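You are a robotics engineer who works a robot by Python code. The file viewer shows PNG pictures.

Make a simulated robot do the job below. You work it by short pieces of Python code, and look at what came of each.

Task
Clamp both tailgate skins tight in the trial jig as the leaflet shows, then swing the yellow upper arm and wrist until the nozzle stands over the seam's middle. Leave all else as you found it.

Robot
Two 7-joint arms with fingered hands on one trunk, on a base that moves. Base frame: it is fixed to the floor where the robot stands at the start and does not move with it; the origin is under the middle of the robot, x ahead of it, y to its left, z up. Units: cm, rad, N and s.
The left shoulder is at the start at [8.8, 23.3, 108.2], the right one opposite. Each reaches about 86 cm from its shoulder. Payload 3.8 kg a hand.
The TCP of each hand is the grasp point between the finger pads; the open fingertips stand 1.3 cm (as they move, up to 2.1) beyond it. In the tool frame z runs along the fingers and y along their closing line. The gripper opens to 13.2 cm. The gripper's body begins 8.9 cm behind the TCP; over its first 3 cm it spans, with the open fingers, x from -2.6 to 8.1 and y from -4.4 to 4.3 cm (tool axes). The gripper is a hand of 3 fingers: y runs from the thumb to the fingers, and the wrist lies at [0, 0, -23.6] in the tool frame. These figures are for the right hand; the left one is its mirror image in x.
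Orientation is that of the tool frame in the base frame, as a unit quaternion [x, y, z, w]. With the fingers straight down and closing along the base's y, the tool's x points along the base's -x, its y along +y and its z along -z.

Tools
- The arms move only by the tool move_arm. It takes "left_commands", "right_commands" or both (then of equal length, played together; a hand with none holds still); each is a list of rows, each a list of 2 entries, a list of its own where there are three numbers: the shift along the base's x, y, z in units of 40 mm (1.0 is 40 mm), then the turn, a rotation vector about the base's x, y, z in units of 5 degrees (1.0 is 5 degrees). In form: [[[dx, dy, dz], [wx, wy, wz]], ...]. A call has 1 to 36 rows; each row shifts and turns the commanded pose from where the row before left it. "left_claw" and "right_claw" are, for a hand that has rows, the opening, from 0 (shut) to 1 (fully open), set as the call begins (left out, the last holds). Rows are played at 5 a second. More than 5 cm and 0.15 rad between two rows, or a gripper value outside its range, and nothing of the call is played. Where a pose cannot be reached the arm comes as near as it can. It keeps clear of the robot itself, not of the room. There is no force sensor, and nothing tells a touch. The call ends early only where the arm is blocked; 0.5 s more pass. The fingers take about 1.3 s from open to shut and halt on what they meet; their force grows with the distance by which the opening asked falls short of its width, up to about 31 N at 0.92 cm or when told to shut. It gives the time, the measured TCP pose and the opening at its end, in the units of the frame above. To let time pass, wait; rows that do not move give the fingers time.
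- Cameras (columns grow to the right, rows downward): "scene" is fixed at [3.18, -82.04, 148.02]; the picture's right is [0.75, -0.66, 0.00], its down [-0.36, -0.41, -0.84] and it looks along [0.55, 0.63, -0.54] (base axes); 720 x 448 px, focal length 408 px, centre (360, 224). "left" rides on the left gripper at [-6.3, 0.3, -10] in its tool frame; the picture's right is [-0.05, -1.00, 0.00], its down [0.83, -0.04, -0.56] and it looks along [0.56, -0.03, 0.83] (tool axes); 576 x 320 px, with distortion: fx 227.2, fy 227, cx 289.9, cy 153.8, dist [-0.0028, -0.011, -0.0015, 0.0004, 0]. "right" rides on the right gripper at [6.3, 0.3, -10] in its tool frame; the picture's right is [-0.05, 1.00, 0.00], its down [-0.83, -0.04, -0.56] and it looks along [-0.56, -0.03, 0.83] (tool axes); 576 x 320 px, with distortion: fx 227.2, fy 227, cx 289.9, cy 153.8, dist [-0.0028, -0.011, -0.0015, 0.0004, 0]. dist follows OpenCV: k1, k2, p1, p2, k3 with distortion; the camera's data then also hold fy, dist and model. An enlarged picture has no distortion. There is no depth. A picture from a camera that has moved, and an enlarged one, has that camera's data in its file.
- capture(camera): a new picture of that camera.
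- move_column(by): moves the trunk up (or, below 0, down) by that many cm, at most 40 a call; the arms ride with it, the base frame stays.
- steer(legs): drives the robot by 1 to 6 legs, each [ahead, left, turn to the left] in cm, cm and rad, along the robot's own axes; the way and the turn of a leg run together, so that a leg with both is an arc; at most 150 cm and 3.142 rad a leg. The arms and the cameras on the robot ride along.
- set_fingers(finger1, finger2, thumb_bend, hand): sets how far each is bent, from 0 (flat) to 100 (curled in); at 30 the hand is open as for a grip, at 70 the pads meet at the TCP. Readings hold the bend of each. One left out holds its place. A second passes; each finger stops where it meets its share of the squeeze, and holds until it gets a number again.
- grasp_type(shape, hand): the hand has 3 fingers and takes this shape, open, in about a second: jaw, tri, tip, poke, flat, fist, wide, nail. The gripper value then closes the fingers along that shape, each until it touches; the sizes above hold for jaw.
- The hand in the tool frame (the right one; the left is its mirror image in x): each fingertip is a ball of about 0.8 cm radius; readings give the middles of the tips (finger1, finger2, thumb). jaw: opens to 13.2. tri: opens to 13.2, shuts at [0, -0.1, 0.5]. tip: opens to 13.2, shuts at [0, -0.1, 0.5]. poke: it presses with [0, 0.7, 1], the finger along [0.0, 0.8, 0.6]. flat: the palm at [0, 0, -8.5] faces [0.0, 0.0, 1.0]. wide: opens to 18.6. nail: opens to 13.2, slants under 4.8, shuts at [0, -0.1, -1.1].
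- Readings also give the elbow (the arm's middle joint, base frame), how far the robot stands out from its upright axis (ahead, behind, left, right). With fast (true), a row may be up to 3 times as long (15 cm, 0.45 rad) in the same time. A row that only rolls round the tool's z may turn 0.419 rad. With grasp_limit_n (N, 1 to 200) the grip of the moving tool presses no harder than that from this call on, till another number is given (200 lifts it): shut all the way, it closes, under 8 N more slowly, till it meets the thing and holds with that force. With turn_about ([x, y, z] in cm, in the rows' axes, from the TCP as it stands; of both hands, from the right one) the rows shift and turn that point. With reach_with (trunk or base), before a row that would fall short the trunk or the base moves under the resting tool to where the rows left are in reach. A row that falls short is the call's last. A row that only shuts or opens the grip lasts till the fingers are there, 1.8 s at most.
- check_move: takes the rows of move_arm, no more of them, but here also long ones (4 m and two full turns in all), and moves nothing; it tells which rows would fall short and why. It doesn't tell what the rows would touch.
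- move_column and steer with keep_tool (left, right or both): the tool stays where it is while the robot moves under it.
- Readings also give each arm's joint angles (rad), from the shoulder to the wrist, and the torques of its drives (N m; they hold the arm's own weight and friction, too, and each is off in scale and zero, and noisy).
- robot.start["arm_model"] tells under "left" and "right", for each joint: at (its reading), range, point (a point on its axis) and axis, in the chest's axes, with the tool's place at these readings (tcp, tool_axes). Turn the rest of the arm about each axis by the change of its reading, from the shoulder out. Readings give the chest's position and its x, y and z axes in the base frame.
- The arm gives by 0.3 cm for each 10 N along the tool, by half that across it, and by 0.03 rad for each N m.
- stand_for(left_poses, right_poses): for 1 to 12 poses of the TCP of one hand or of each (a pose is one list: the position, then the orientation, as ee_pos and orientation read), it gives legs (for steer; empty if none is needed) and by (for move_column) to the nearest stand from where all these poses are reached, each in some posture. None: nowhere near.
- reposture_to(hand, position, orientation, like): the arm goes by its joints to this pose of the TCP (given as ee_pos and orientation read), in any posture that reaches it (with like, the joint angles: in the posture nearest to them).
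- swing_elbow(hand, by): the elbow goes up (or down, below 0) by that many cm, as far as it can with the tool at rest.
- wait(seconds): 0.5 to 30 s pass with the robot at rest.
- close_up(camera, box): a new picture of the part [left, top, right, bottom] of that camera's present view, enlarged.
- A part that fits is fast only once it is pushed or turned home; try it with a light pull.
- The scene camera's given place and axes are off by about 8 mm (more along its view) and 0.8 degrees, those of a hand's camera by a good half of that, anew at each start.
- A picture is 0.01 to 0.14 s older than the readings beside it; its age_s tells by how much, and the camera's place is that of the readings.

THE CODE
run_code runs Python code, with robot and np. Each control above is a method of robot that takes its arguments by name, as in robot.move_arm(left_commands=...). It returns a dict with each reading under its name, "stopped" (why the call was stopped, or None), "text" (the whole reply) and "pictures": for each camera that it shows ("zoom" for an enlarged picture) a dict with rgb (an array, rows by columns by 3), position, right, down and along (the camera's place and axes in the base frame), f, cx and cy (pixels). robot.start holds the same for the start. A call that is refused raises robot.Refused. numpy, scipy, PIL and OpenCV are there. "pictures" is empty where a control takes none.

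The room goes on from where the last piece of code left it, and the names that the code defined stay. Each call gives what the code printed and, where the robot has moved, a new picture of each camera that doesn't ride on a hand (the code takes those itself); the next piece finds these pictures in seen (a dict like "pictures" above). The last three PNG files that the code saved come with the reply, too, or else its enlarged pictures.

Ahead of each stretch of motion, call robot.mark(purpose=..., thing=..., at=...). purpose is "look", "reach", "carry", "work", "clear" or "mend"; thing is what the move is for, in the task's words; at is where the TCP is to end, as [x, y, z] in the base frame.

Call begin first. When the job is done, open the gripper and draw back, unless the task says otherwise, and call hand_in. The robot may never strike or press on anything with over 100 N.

Request:
begin()

```text
The code runs in /workdir/runs/start0.
t: 0.0
left_ee_pos: [37.15, -2.8, 106.77]
left_orientation: [0.0, 1.0, 0.0, 0.001]
left_opening: 13.21
left_shape: jaw
left_bend: [30.0, 30.0, 30.0]
left_fingertips: [[-1.17, 7.42, 0.47], [1.21, 7.36, 0.5], [0.0, -7.56, 0.42]]
left_joint angles: [2.384, 0.688, -1.061, 1.749, -1.11, 1.836, 0.138]
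left_joint torques: [18.15, 6.26, 4.47, -2.3, 0.11, 0.01, -0.18]
left_elbow: [38.15, 25.58, 121.37]
right_ee_pos: [24.95, -36.16, 119.72]
right_orientation: [0.0, 1.0, 0.0, 0.0]
right_opening: 13.19
right_shape: jaw
right_bend: [30.0, 30.0, 30.0]
right_fingertips: [[1.22, 7.42, 0.48], [-1.23, 7.4, 0.5], [0.01, -7.6, 0.47]]
right_joint angles: [1.216, 2.56, -0.12, 1.827, -0.534, 1.976, 1.97]
right_joint torques: [0.5, 5.35, 2.71, -3.98, 0.02, 0.02, -0.02]
right_elbow: [0.14, -45.14, 129.14]
trunk travel left (down, up): [-36.9, 11.3]
robot x, y, heading: [0.02, 0.26, 0.001]
stands out: [45.8, 28.0, 31.7, 52.7]
chest position: [4.29, -0.09, 106.82]
chest axes: [[0.8878, 0.0, -0.4601], [0.0, 1.0, 0.0], [0.4601, 0.0, 0.8878]]
at 0 s; pictures: scene
```

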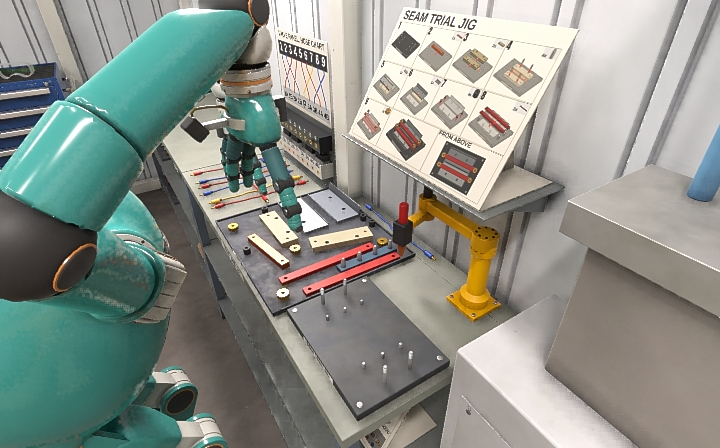

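```python
from PIL import Image
import os
def save(p,name,scale=1):
    im=Image.fromarray(np.asarray(p['rgb']).astype(np.uint8))
    if scale!=1: im=im.resize((int(im.width*scale),int(im.height*scale)),Image.LANCZOS)
    im.save(name)
r=robot.close_up(camera='scene',box=[340,0,590,220]); z=r['pictures']['zoom']; print(z['rgb'].shape, z['f']); save(z,'a.png')
r=robot.close_up(camera='scene',box=[200,170,430,320]); z=r['pictures']['zoom']; save(z,'b.png')
r=robot.close_up(camera='scene',box=[270,260,470,430]); z=r['pictures']['zoom']; save(z,'c.png')
print(robot.start.keys()); print(robot.start['arm_model'])
```

```text
(448, 720, 3) 830.7
dict_keys(['stopped', 'text', 't', 'left_ee_pos', 'left_orientation', 'left_opening', 'left_shape', 'left_bend', 'left_fingertips', 'left_joint angles', 'left_joint torques', 'left_elbow', 'right_ee_pos', 'right_orientation', 'right_opening', 'right_shape', 'right_bend', 'right_fingertips', 'right_joint angles', 'right_joint torques', 'right_elbow', 'trunk travel left (down, up)', 'robot x, y, heading', 'stands out', 'chest position', 'chest axes', 'pictures', 'arm_model'])
{'left': {'at': [2.38429, 0.68766, -1.06116, 1.74812, -1.10968, 1.83626, 0.13736], 'range': [[-1.15192, 2.96706], [-0.40143, 2.56563], [-2.56563, 2.56563], [0.03491, 2.51327], [-2.86234, 2.86234], [-2.00713, 2.00713], [-3.00197, 3.00197]], 'point': [[2.0, 17.39, 0.0], [3.4, 23.25, 3.36], [9.55, 24.82, 10.66], [23.53, 25.69, 28.61], [23.05, 16.57, 32.61], [18.23, -2.77, 36.1], [20.77, -2.77, 31.21]], 'axis': [[0.0, -0.9553, -0.2955], [-0.7267, -0.203, 0.6563], [-0.636, -0.1622, -0.7544], [0.761, -0.2938, -0.5784], [0.238, 0.9558, -0.1724], [0.8791, -0.1365, 0.4567], [-0.461, 0.0004, 0.8874]], 'slides': [False, False, False, False, False, False, False], 'tcp': [29.13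, -2.78, 15.12], 'tool_axes': [[-0.8874, -0.0004, -0.461], [-0.0002, 1.0, -0.0005], [0.461, -0.0004, -0.8874]]}, 'right': {'at': [1.21597, 2.56005, -0.12113, 1.82806, -0.53372, 1.97606, 1.96978], 'range': [[-1.15192, 2.96706], [-0.40143, 2.56563], [-2.56563, 2.56563], [0.03491, 2.51327], [-2.86234, 2.86234], [-2.00713, 2.00713], [-3.00197, 3.00197]], 'point': [[2.0, -17.39, 0.0], [3.91, -23.9, 1.27], [-1.85, -30.4, 5.52], [-14.03, -45.0, 18.04], [-9.99, -43.38, 27.0], [1.54, -36.16, 41.99], [4.08, -36.15, 37.11]], 'axis': [[0.0, -0.9553, 0.2955], [-0.3474, -0.2771, -0.8958], [-0.5963, -0.672, 0.4391], [-0.6764, 0.7152, 0.176], [0.5698, 0.3567, 0.7403], [-0.345, 0.9215, -0.1785], [0.4608, 0.0006, -0.8875]], 'slides': [False, False, False, False, False, False, False], 'tcp': [12.44, -36.14, 21.01], 'tool_axes': [[-0.8875, 0.0, -0.4608], [-0.0002, 1.0, 0.0005], [0.4608, 0.0006, -0.8875]]}}
at 0 s; pictures: a.png, b.png, c.png
```

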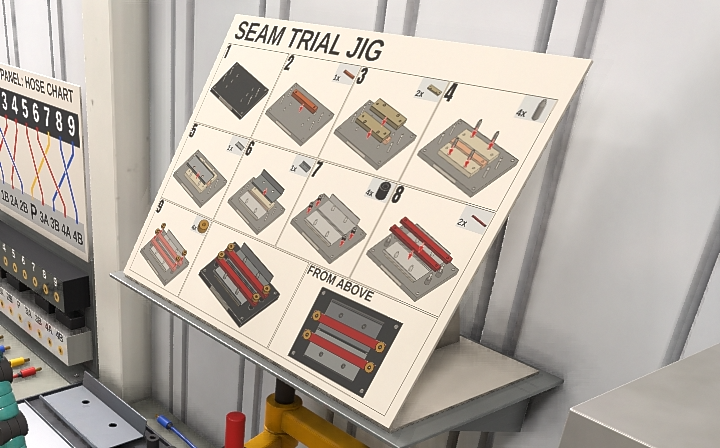

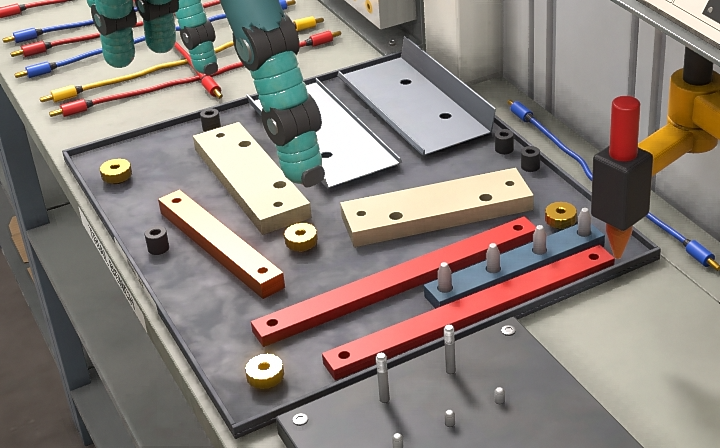

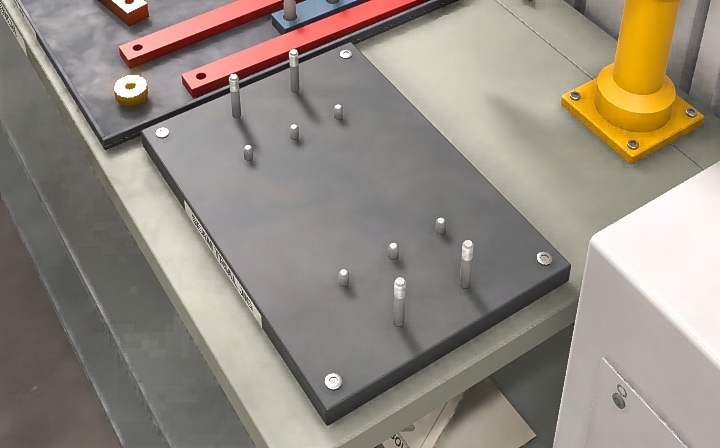

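```python
def zoom(cam,box,name,scale=1):
    r=robot.close_up(camera=cam,box=box); z=r['pictures']['zoom']; save(z,name,scale); return z
zoom('scene',[380,20,500,95],'a.png',2)
zoom('scene',[450,30,570,105],'b.png',2)
zoom('scene',[360,62,480,137],'c.png',2)
```

```text
at 0 s; pictures: a.png, b.png, c.png
```

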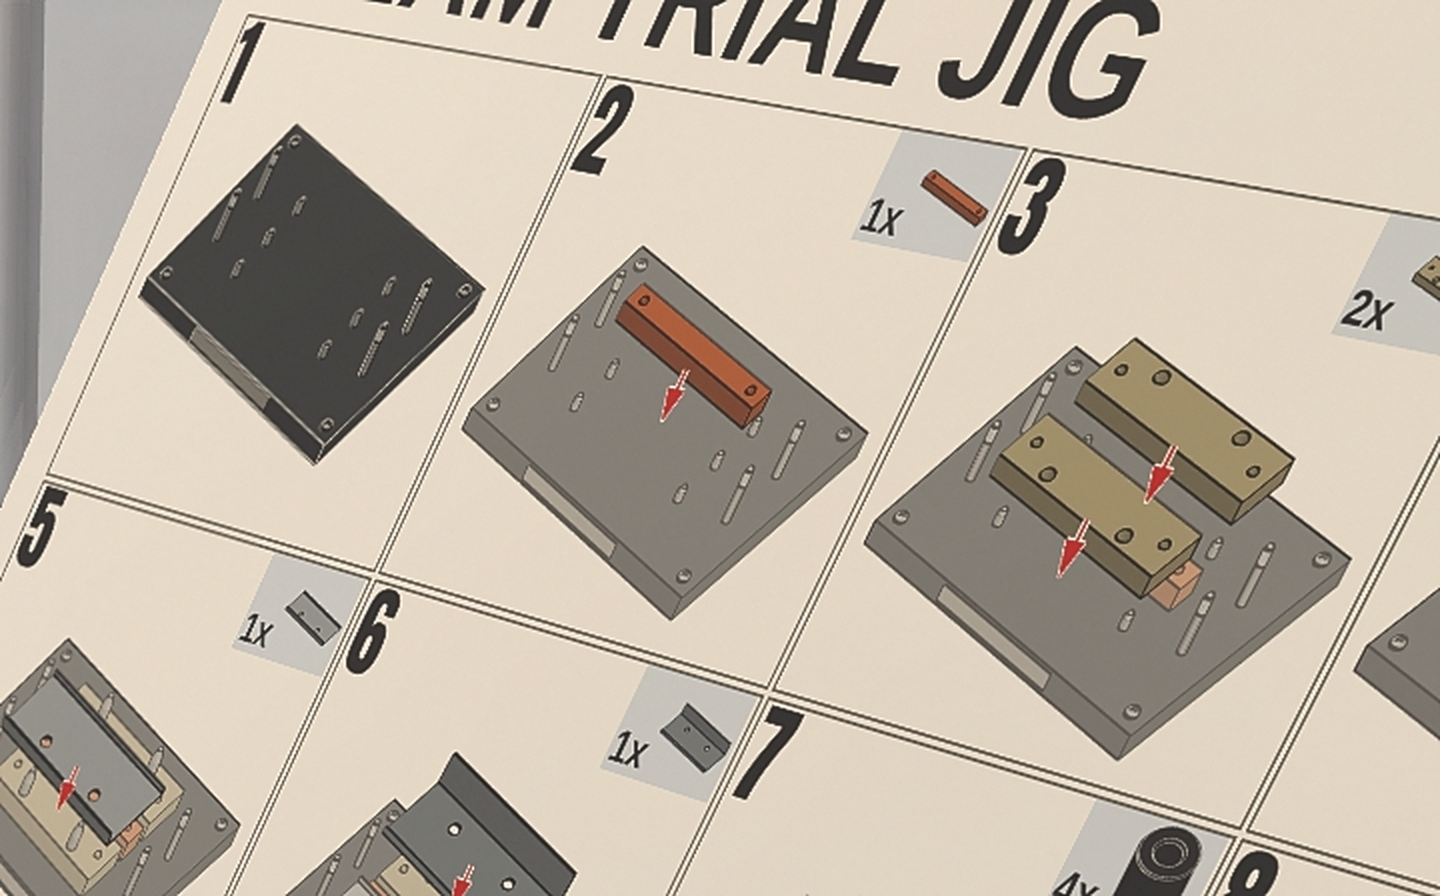

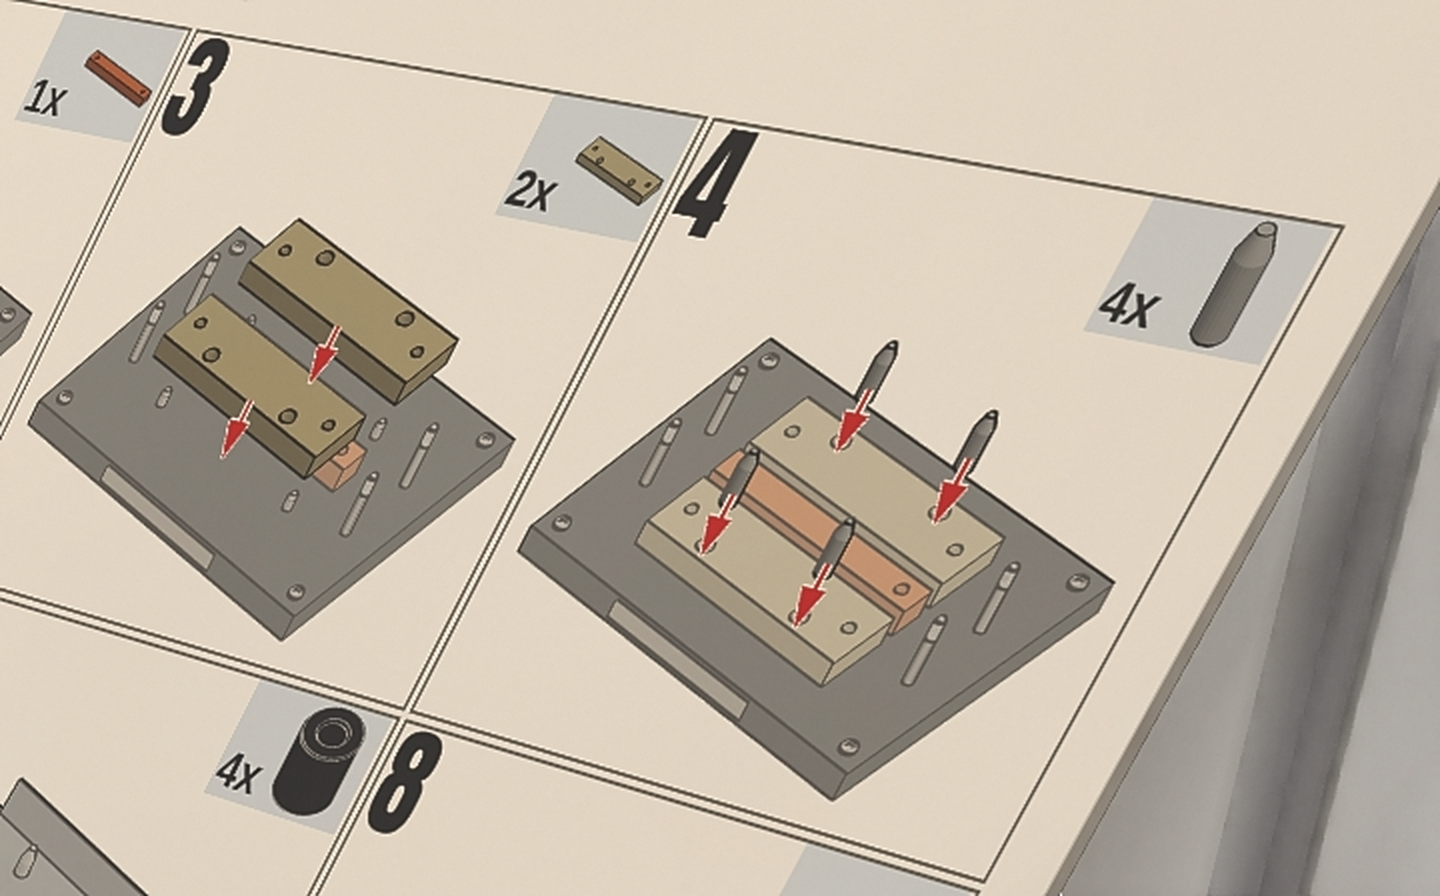

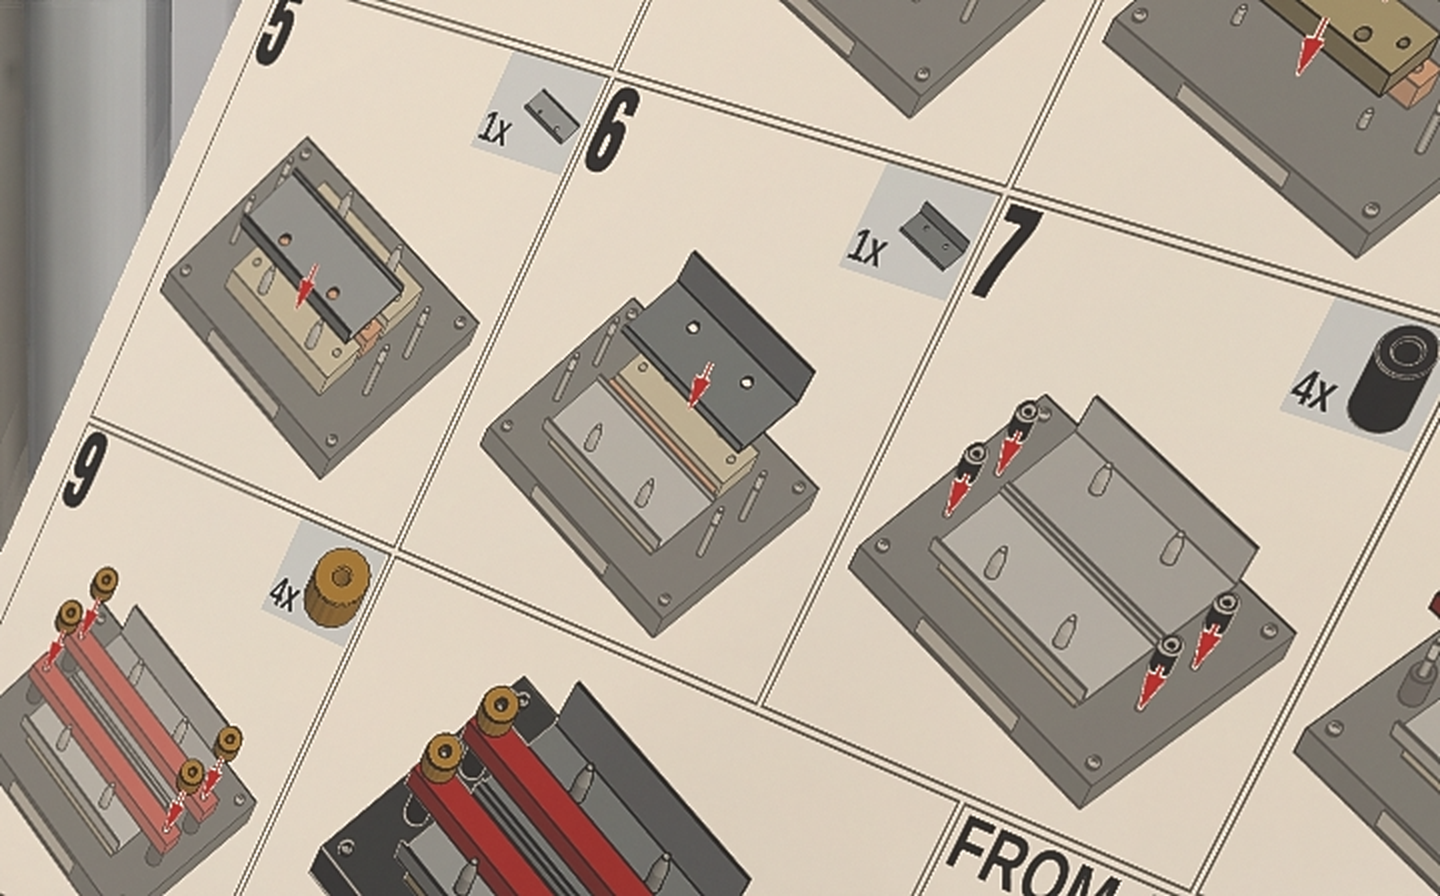

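```python
zoom('scene',[420,80,540,155],'a.png',2)
zoom('scene',[340,95,460,170],'b.png',2)
zoom('scene',[400,128,520,203],'c.png',2)
```

```text
at 0 s; pictures: a.png, b.png, c.png
```

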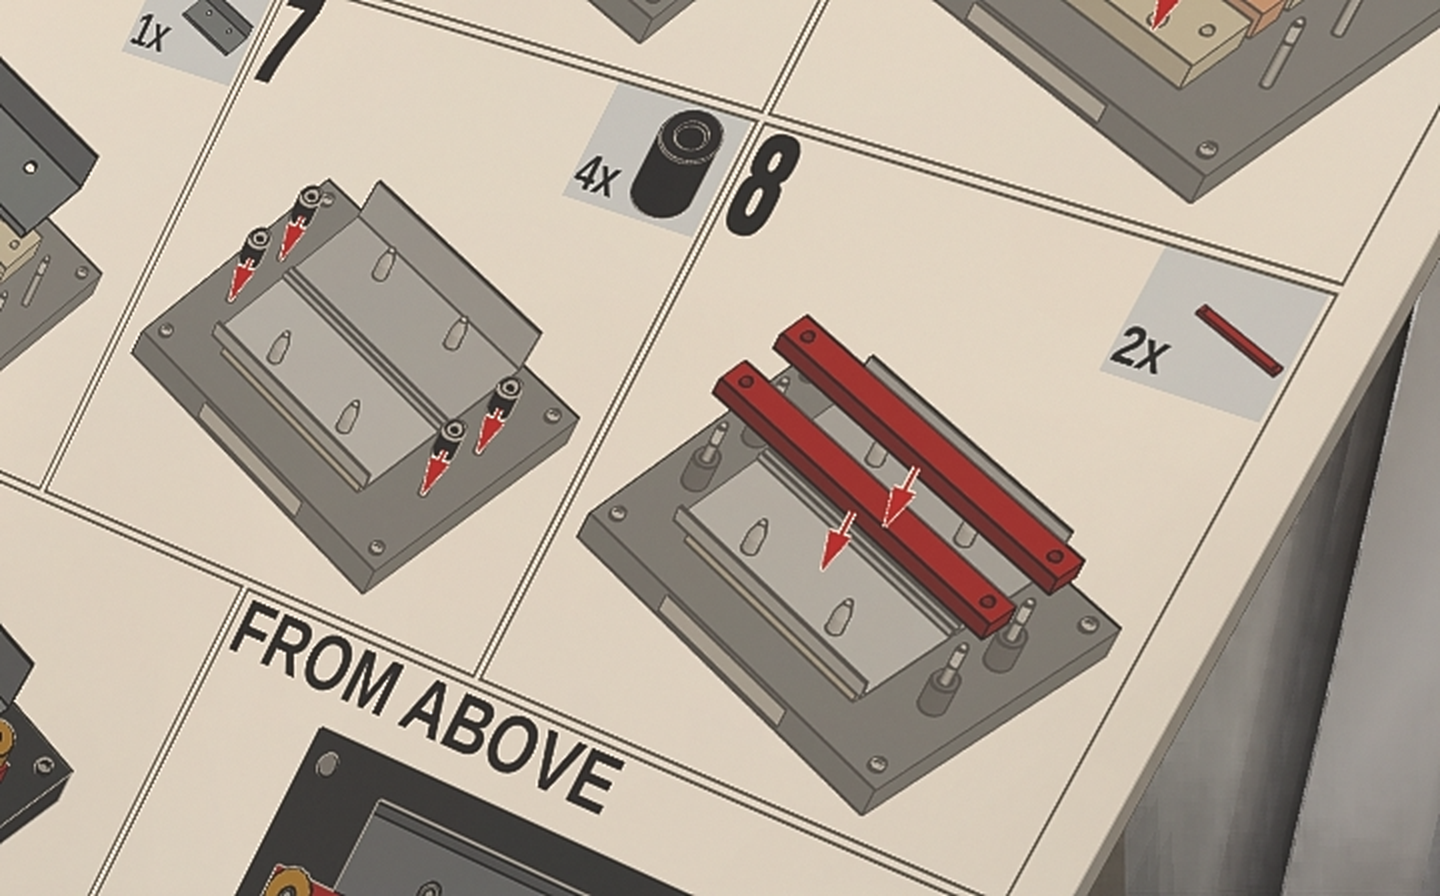

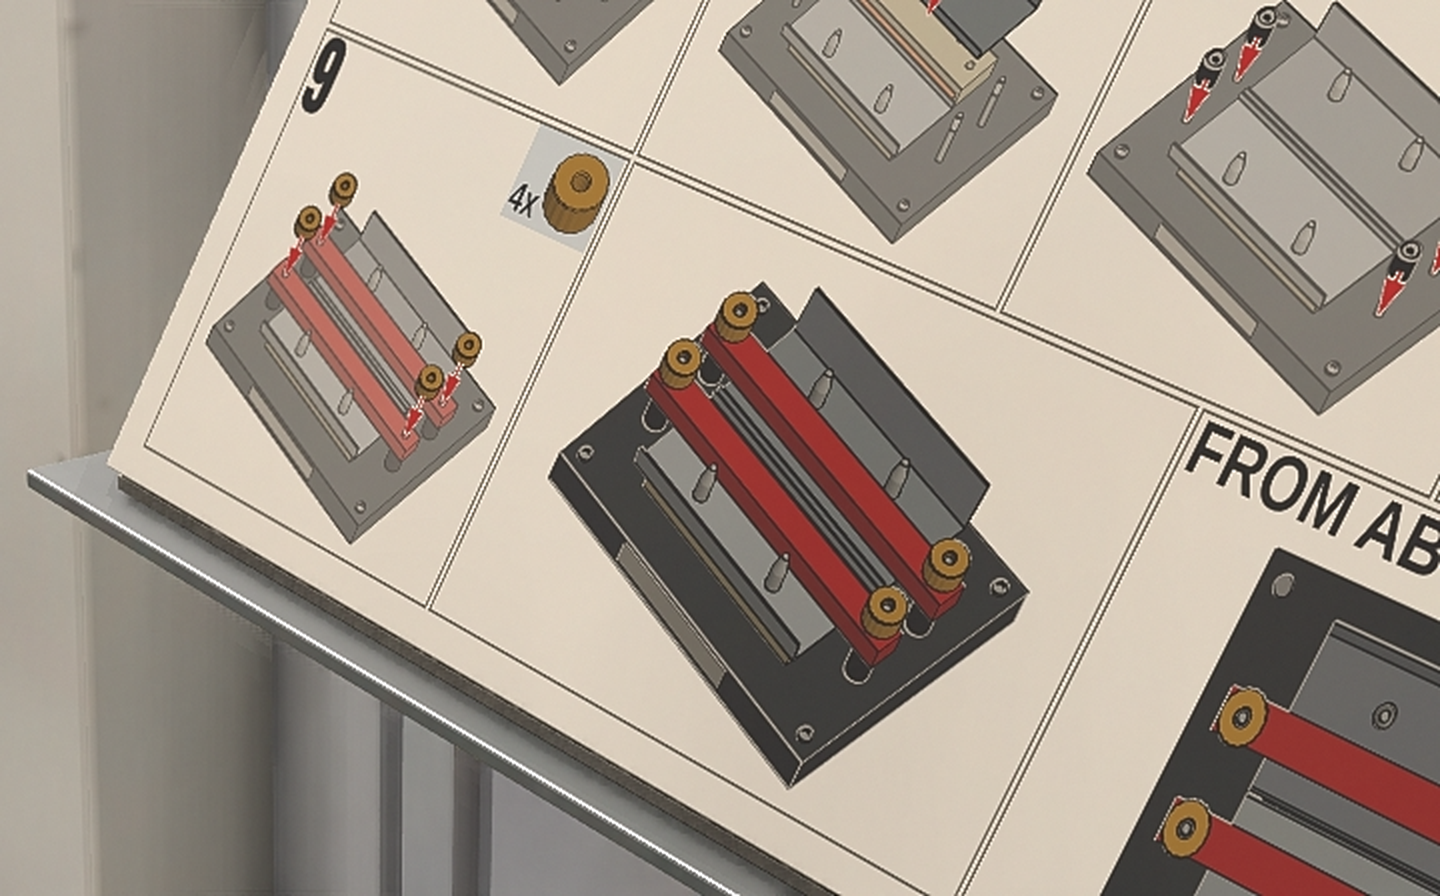

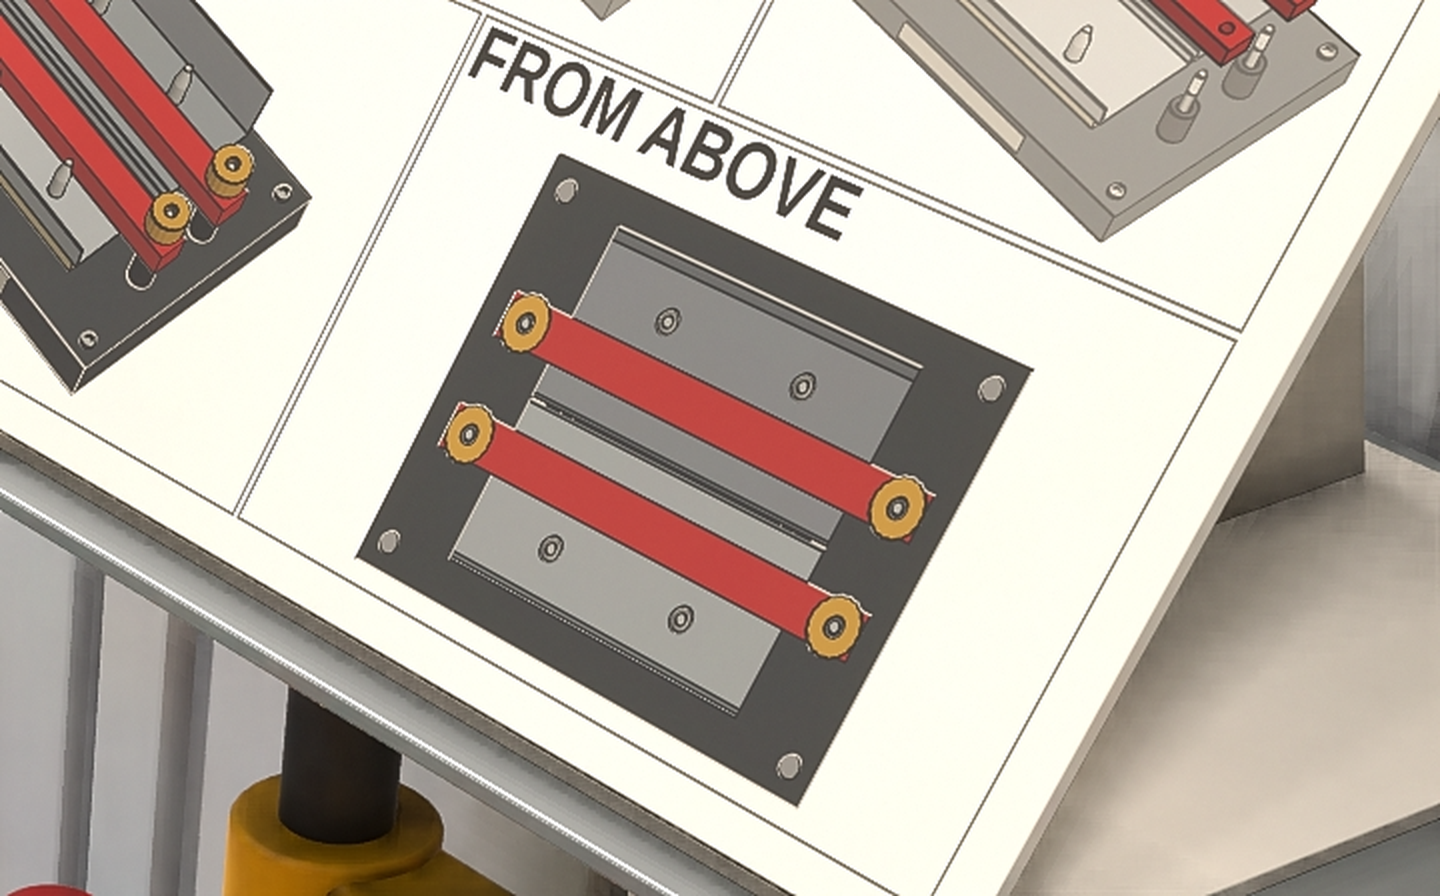

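```python
L0=robot.capture(camera='left')['pictures']['left']; save(L0,'a.png',2)
R0=robot.capture(camera='right')['pictures']['right']; save(R0,'b.png',2)
S0=robot.capture(camera='scene')['pictures']['scene']; save(S0,'c.png',2)
for p in (L0,R0,S0): print({k:v for k,v in p.items() if k!='rgb'})
```

```text
{'position': array([ 43.27,  -2.45, 116.94]), 'right': array([ 5.220e-02, -9.986e-01,  2.000e-04]), 'down': array([-0.8313, -0.0434,  0.5541]), 'along': array([-0.5533, -0.0292, -0.8324]), 'f': 227.2, 'cx': 289.9, 'cy': 153.8, 'fy': 227.0, 'dist': array([-0.0028, -0.011 , -0.0015,  0.0004,  0.    ]), 'model': 'radial', 'age_s': 0.104}
{'position': array([ 18.71, -35.85, 129.82]), 'right': array([5.210e-02, 9.986e-01, 8.000e-04]), 'down': array([ 0.8301, -0.0438,  0.5559]), 'along': array([ 0.5552, -0.0283, -0.8313]), 'f': 227.2, 'cx': 289.9, 'cy': 153.8, 'fy': 227.0, 'dist': array([-0.0028, -0.011 , -0.0015,  0.0004,  0.    ]), 'model': 'radial', 'age_s': 0.118}
{'position': array([  3.18, -82.04, 148.02]), 'right': array([ 0.7518, -0.6594,  0.    ]), 'down': array([-0.3566, -0.4066, -0.8411]), 'along': array([ 0.5546,  0.6324, -0.5409]), 'f': 407.9, 'cx': 360.0, 'cy': 224.0, 'age_s': 0.088}
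at 0 s; pictures: a.png, b.png, c.png
```

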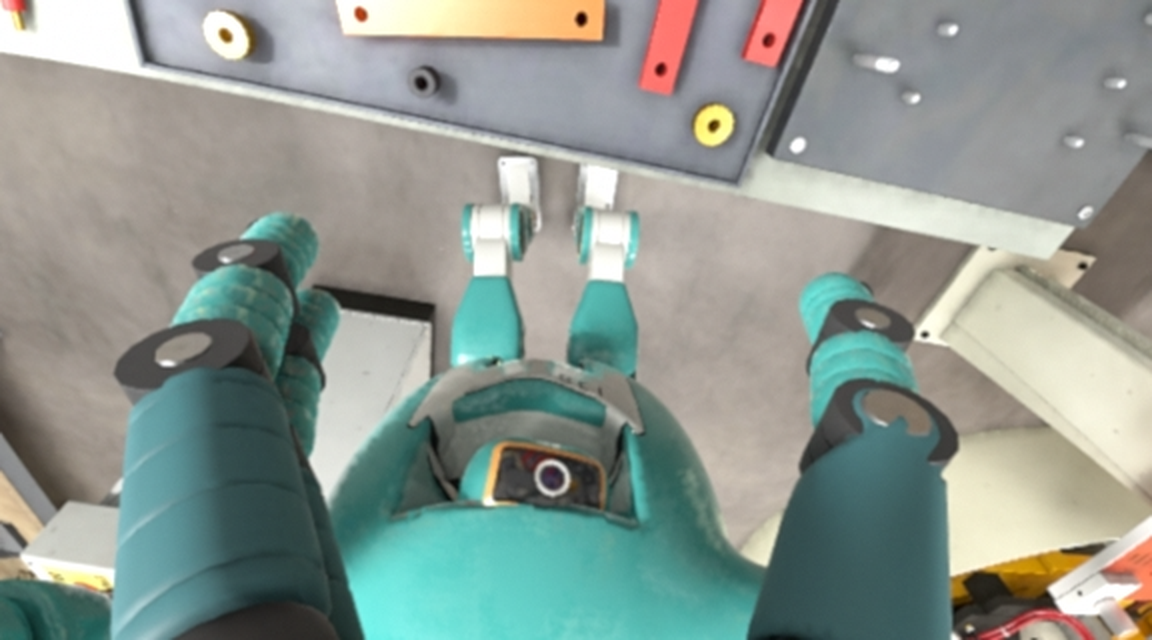

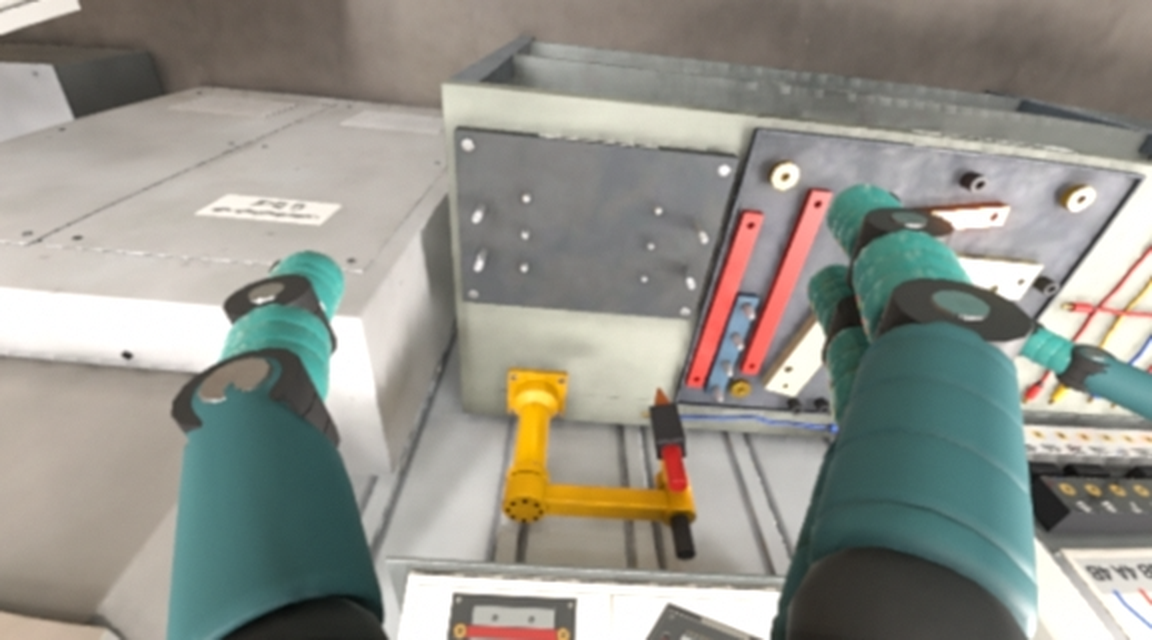

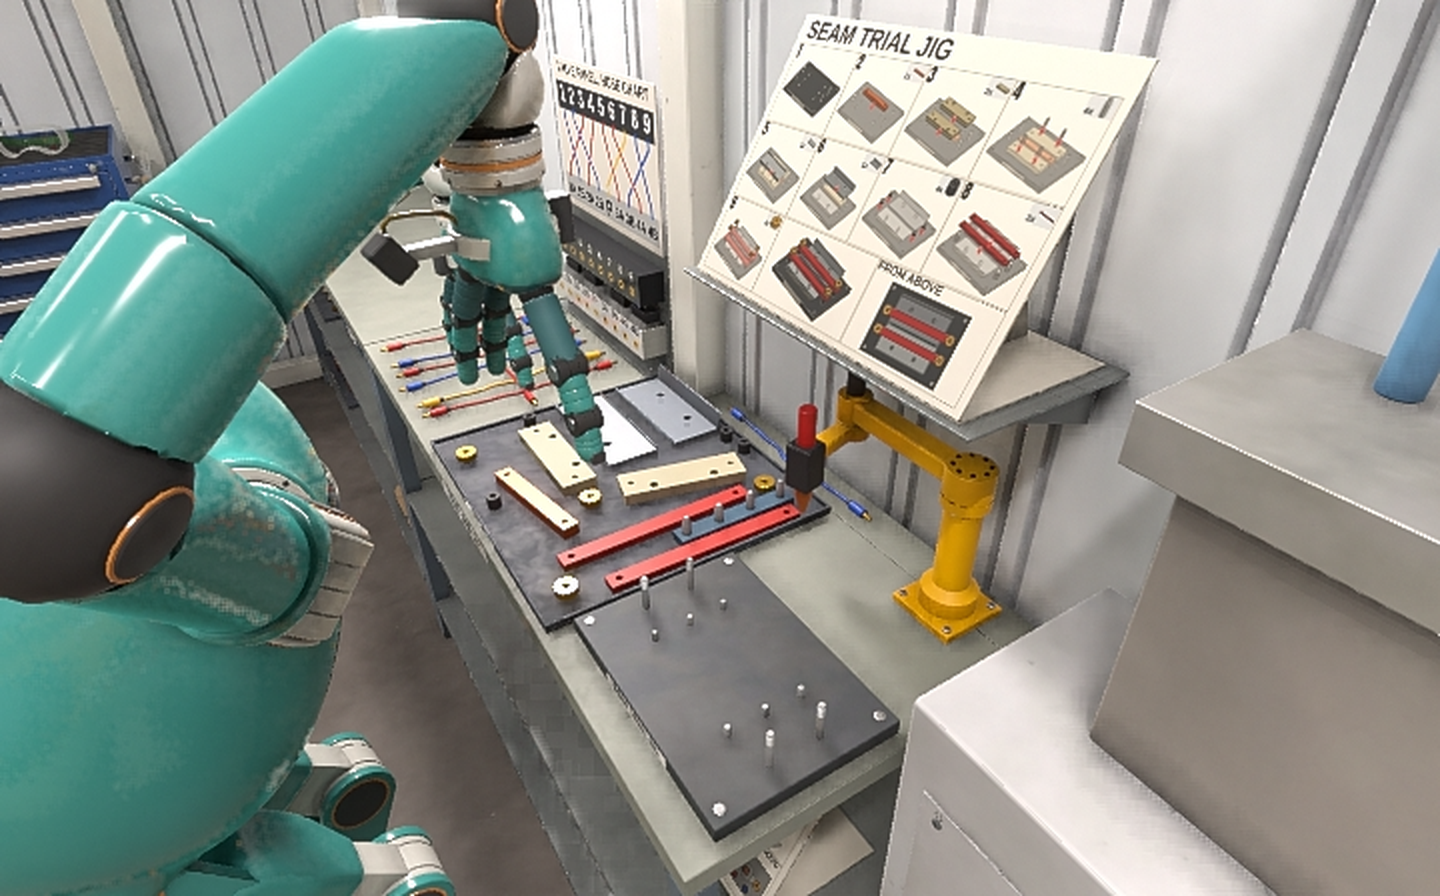

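```python
import pickle, cv2
from scipy.spatial.transform import Rotation as Rot
PICS={}
STATE=dict(robot.start)
def zoom(cam,box,name=None,key=None,scale=1):
    r=robot.close_up(camera=cam,box=[float(b) for b in box]); z=dict(r['pictures']['zoom']); z['cam']=cam
    for k in ('left_ee_pos','left_orientation','right_ee_pos','right_orientation'):
        if k in r: z[k]=r[k]
    if name: save(z,name,scale)
    if key: PICS[key]=z
    return z
z=zoom('right',[220,50,380,170],'a.png','R0_jig',2); print({k:v for k,v in z.items() if k!='rgb'}, z['rgb'].shape)
z=zoom('left',[370,0,576,130],'b.png','L0_jig',2)
z=zoom('scene',[275,270,465,425],'c.png','S_jig',2); print({k:v for k,v in z.items() if k!='rgb'}, z['rgb'].shape)
r=robot.close_up(camera='right',box=[220,50,380,170]); print(r['text']); print(r.keys())
```

```text
{'position': array([ 18.71, -35.85, 129.82]), 'right': array([5.210e-02, 9.986e-01, 8.000e-04]), 'down': array([ 0.8301, -0.0438,  0.5559]), 'along': array([ 0.5552, -0.0283, -0.8313]), 'f': 605.2, 'cx': 261.0, 'cy': 276.5, 'age_s': 0.118, 'cam': 'right'} (320, 576, 3)
{'position': array([  3.18, -82.04, 148.02]), 'right': array([ 0.7518, -0.6594,  0.    ]), 'down': array([-0.3566, -0.4066, -0.8411]), 'along': array([ 0.5546,  0.6324, -0.5409]), 'f': 1179.1, 'cx': 331.1, 'cy': -133.0, 'age_s': 0.088, 'cam': 'scene'} (448, 720, 3)
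2.66 times; it has an f, cx and cy of its own
dict_keys(['stopped', 'text', '2.66 times; it has an f, cx and cy of its own', 'pictures'])
at 0 s; pictures: a.png, b.png, c.png
```

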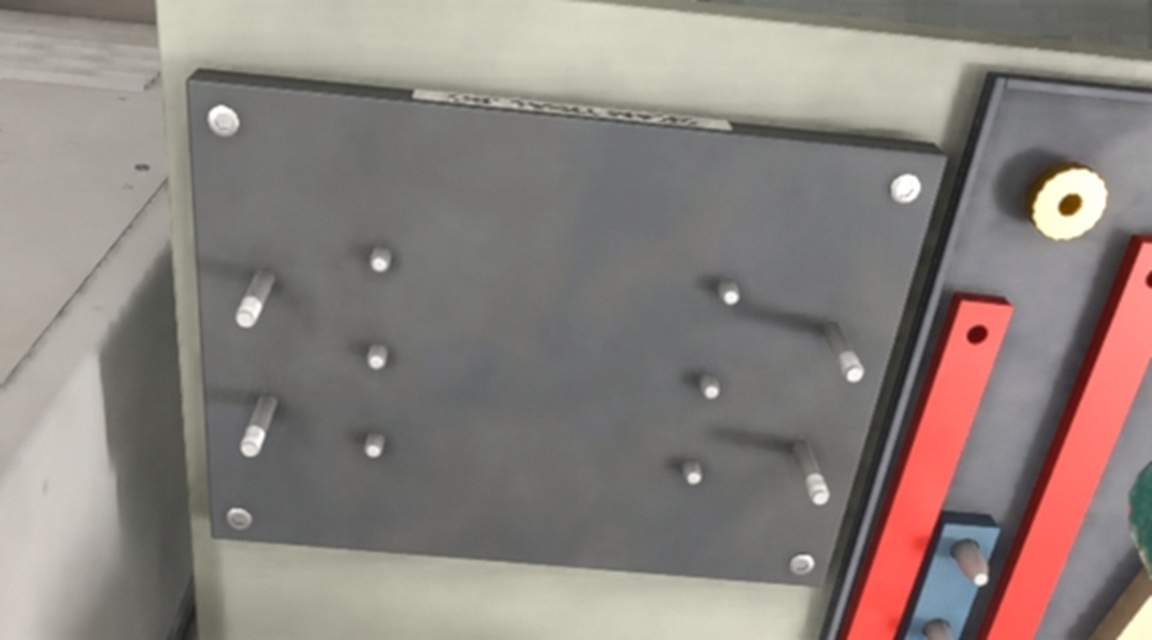

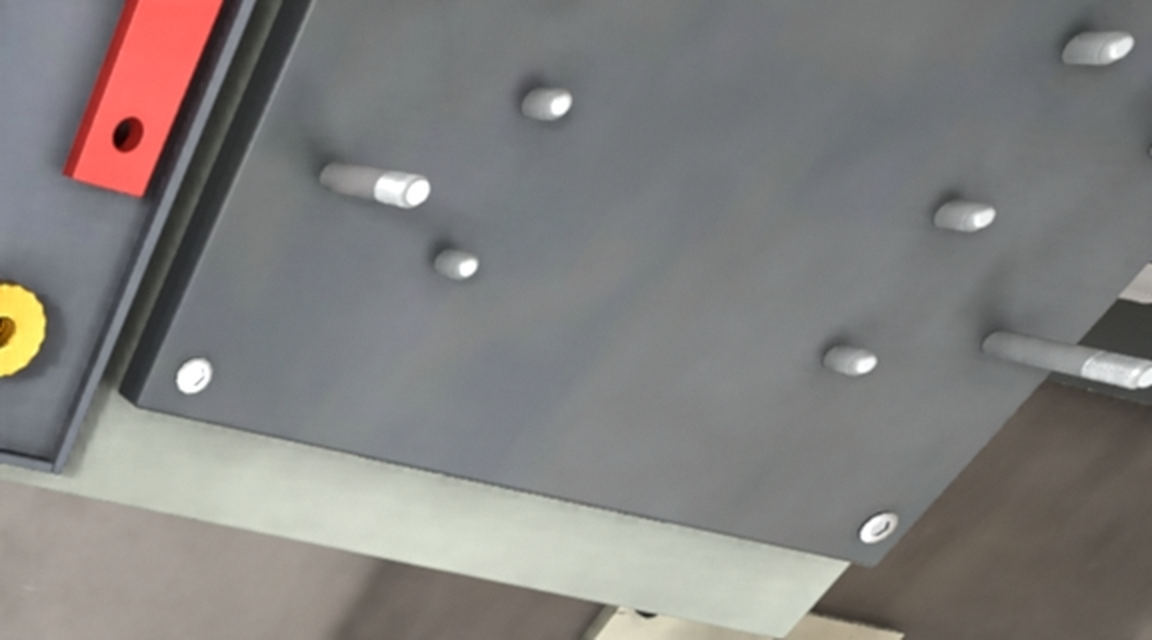

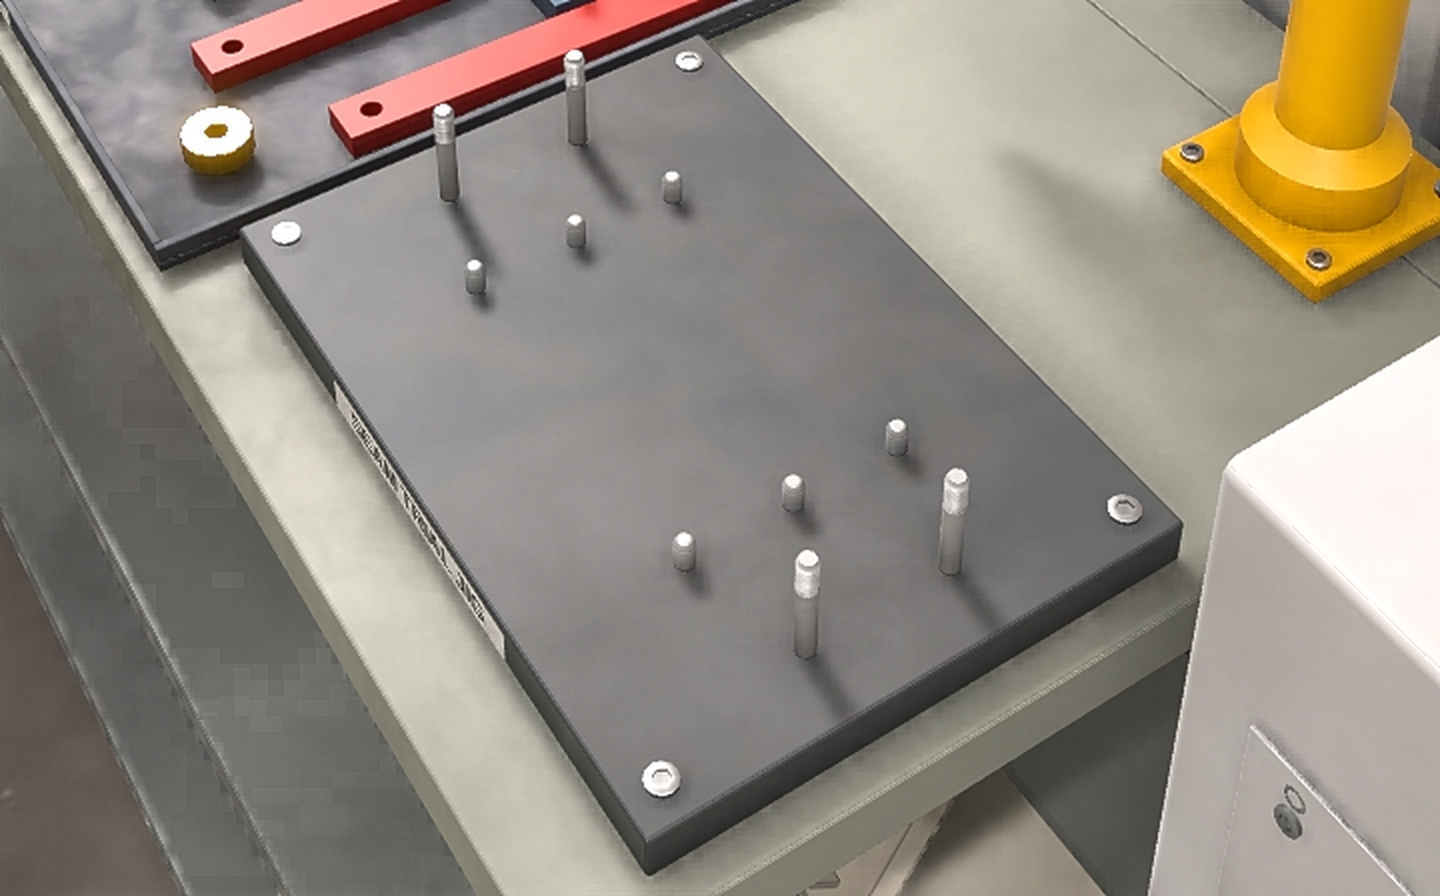

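```python
def ray(p,u,v):
    if 'dist' in p and p.get('dist') is not None:
        K=np.array([[p['f'],0,p['cx']],[0,p['fy'],p['cy']],[0,0,1]])
        x,y=cv2.undistortPoints(np.array([[[u,v]]],float),K,np.array(p['dist'],float))[0,0]
    else: x,y=(u-p['cx'])/p['f'],(v-p['cy'])/p['f']
    d=p['right']*x+p['down']*y+p['along']; return np.array(p['position'],float),d/np.linalg.norm(d)
def tri(rays):
    A=np.zeros((3,3));b=np.zeros(3)
    for o,d in rays:
        M=np.eye(3)-np.outer(d,d);A+=M;b+=M@o
    X=np.linalg.solve(A,b); return X,[round(float(np.linalg.norm(np.cross(X-o,d))),2) for o,d in rays]
def onz(p,u,v,z):
    o,d=ray(p,u,v); return o+d*(z-o[2])/d[2]
OBS={'S_jig':dict(NL=(286,233),FL=(689,61),NR=(661,778),FR=(1124,508),SNL=(443,109),SFL=(574,56),SNR=(807,558),SFR=(956,475),DNL=(475,264),DML=(575,218),DFL=(672,174),DNR=(684,537),DMR=(793,480),DFR=(896,424)),
'R0_jig':dict(NR=(223,120),NL=(905,187),FR=(239,518),FL=(801,564),SNR=(245,319),SFR=(250,449),SNL=(854,374),SFL=(821,497),DNR=(380,263),DMR=(377,360),DFR=(374,450),DNL=(731,296),DML=(712,391),DFL=(694,478)),
'L0_jig':dict(NL=(194,376),NR=(878,527),SNL=(418,191),DNL=(468,266),DML=(562,103),DNR=(869,362),DMR=(987,215),DFR=(1125,44))}
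np.set_printoptions(precision=2,suppress=True,linewidth=160)
for n in OBS['S_jig']:
    rs=[ray(PICS[k],o[n][0]/2,o[n][1]/2) for k,o in OBS.items() if n in o]
    print(n,*tri(rs))
zoom('scene',[210,195,330,270],'a.png','S_t1',2)
zoom('scene',[290,180,410,255],'b.png','S_t2',2)
zoom('scene',[270,228,420,321],'c.png','S_t3',2)
```

```text
NL [ 35.55 -20.6   80.13] [1.44, 0.87, 0.73]
FL [ 54.8  -23.68  80.03] [1.19, 1.19]
NR [ 31.33 -48.27  79.9 ] [1.32, 0.74, 0.72]
FR [ 50.44 -51.44  80.1 ] [1.11, 1.11]
SNL [ 41.79 -23.1   84.5 ] [1.47, 0.83, 0.75]
SFL [ 47.97 -24.24  84.63] [1.14, 1.14]
SNR [ 38.1  -48.04  84.84] [0.99, 0.99]
SFR [ 44.13 -48.93  84.66] [1.04, 1.04]
DNL [ 39.56 -27.78  81.05] [1.49, 0.86, 0.74]
DML [ 44.02 -28.47  81.04] [1.5, 0.85, 0.72]
DFL [ 48.67 -29.44  81.38] [1.18, 1.18]
DNR [ 37.29 -42.6   80.98] [1.4, 0.81, 0.68]
DMR [ 41.75 -43.33  80.92] [1.43, 0.82, 0.66]
DFR [ 46.23 -44.03  80.92] [1.43, 0.8, 0.67]
at 0 s; pictures: a.png, b.png, c.png
```

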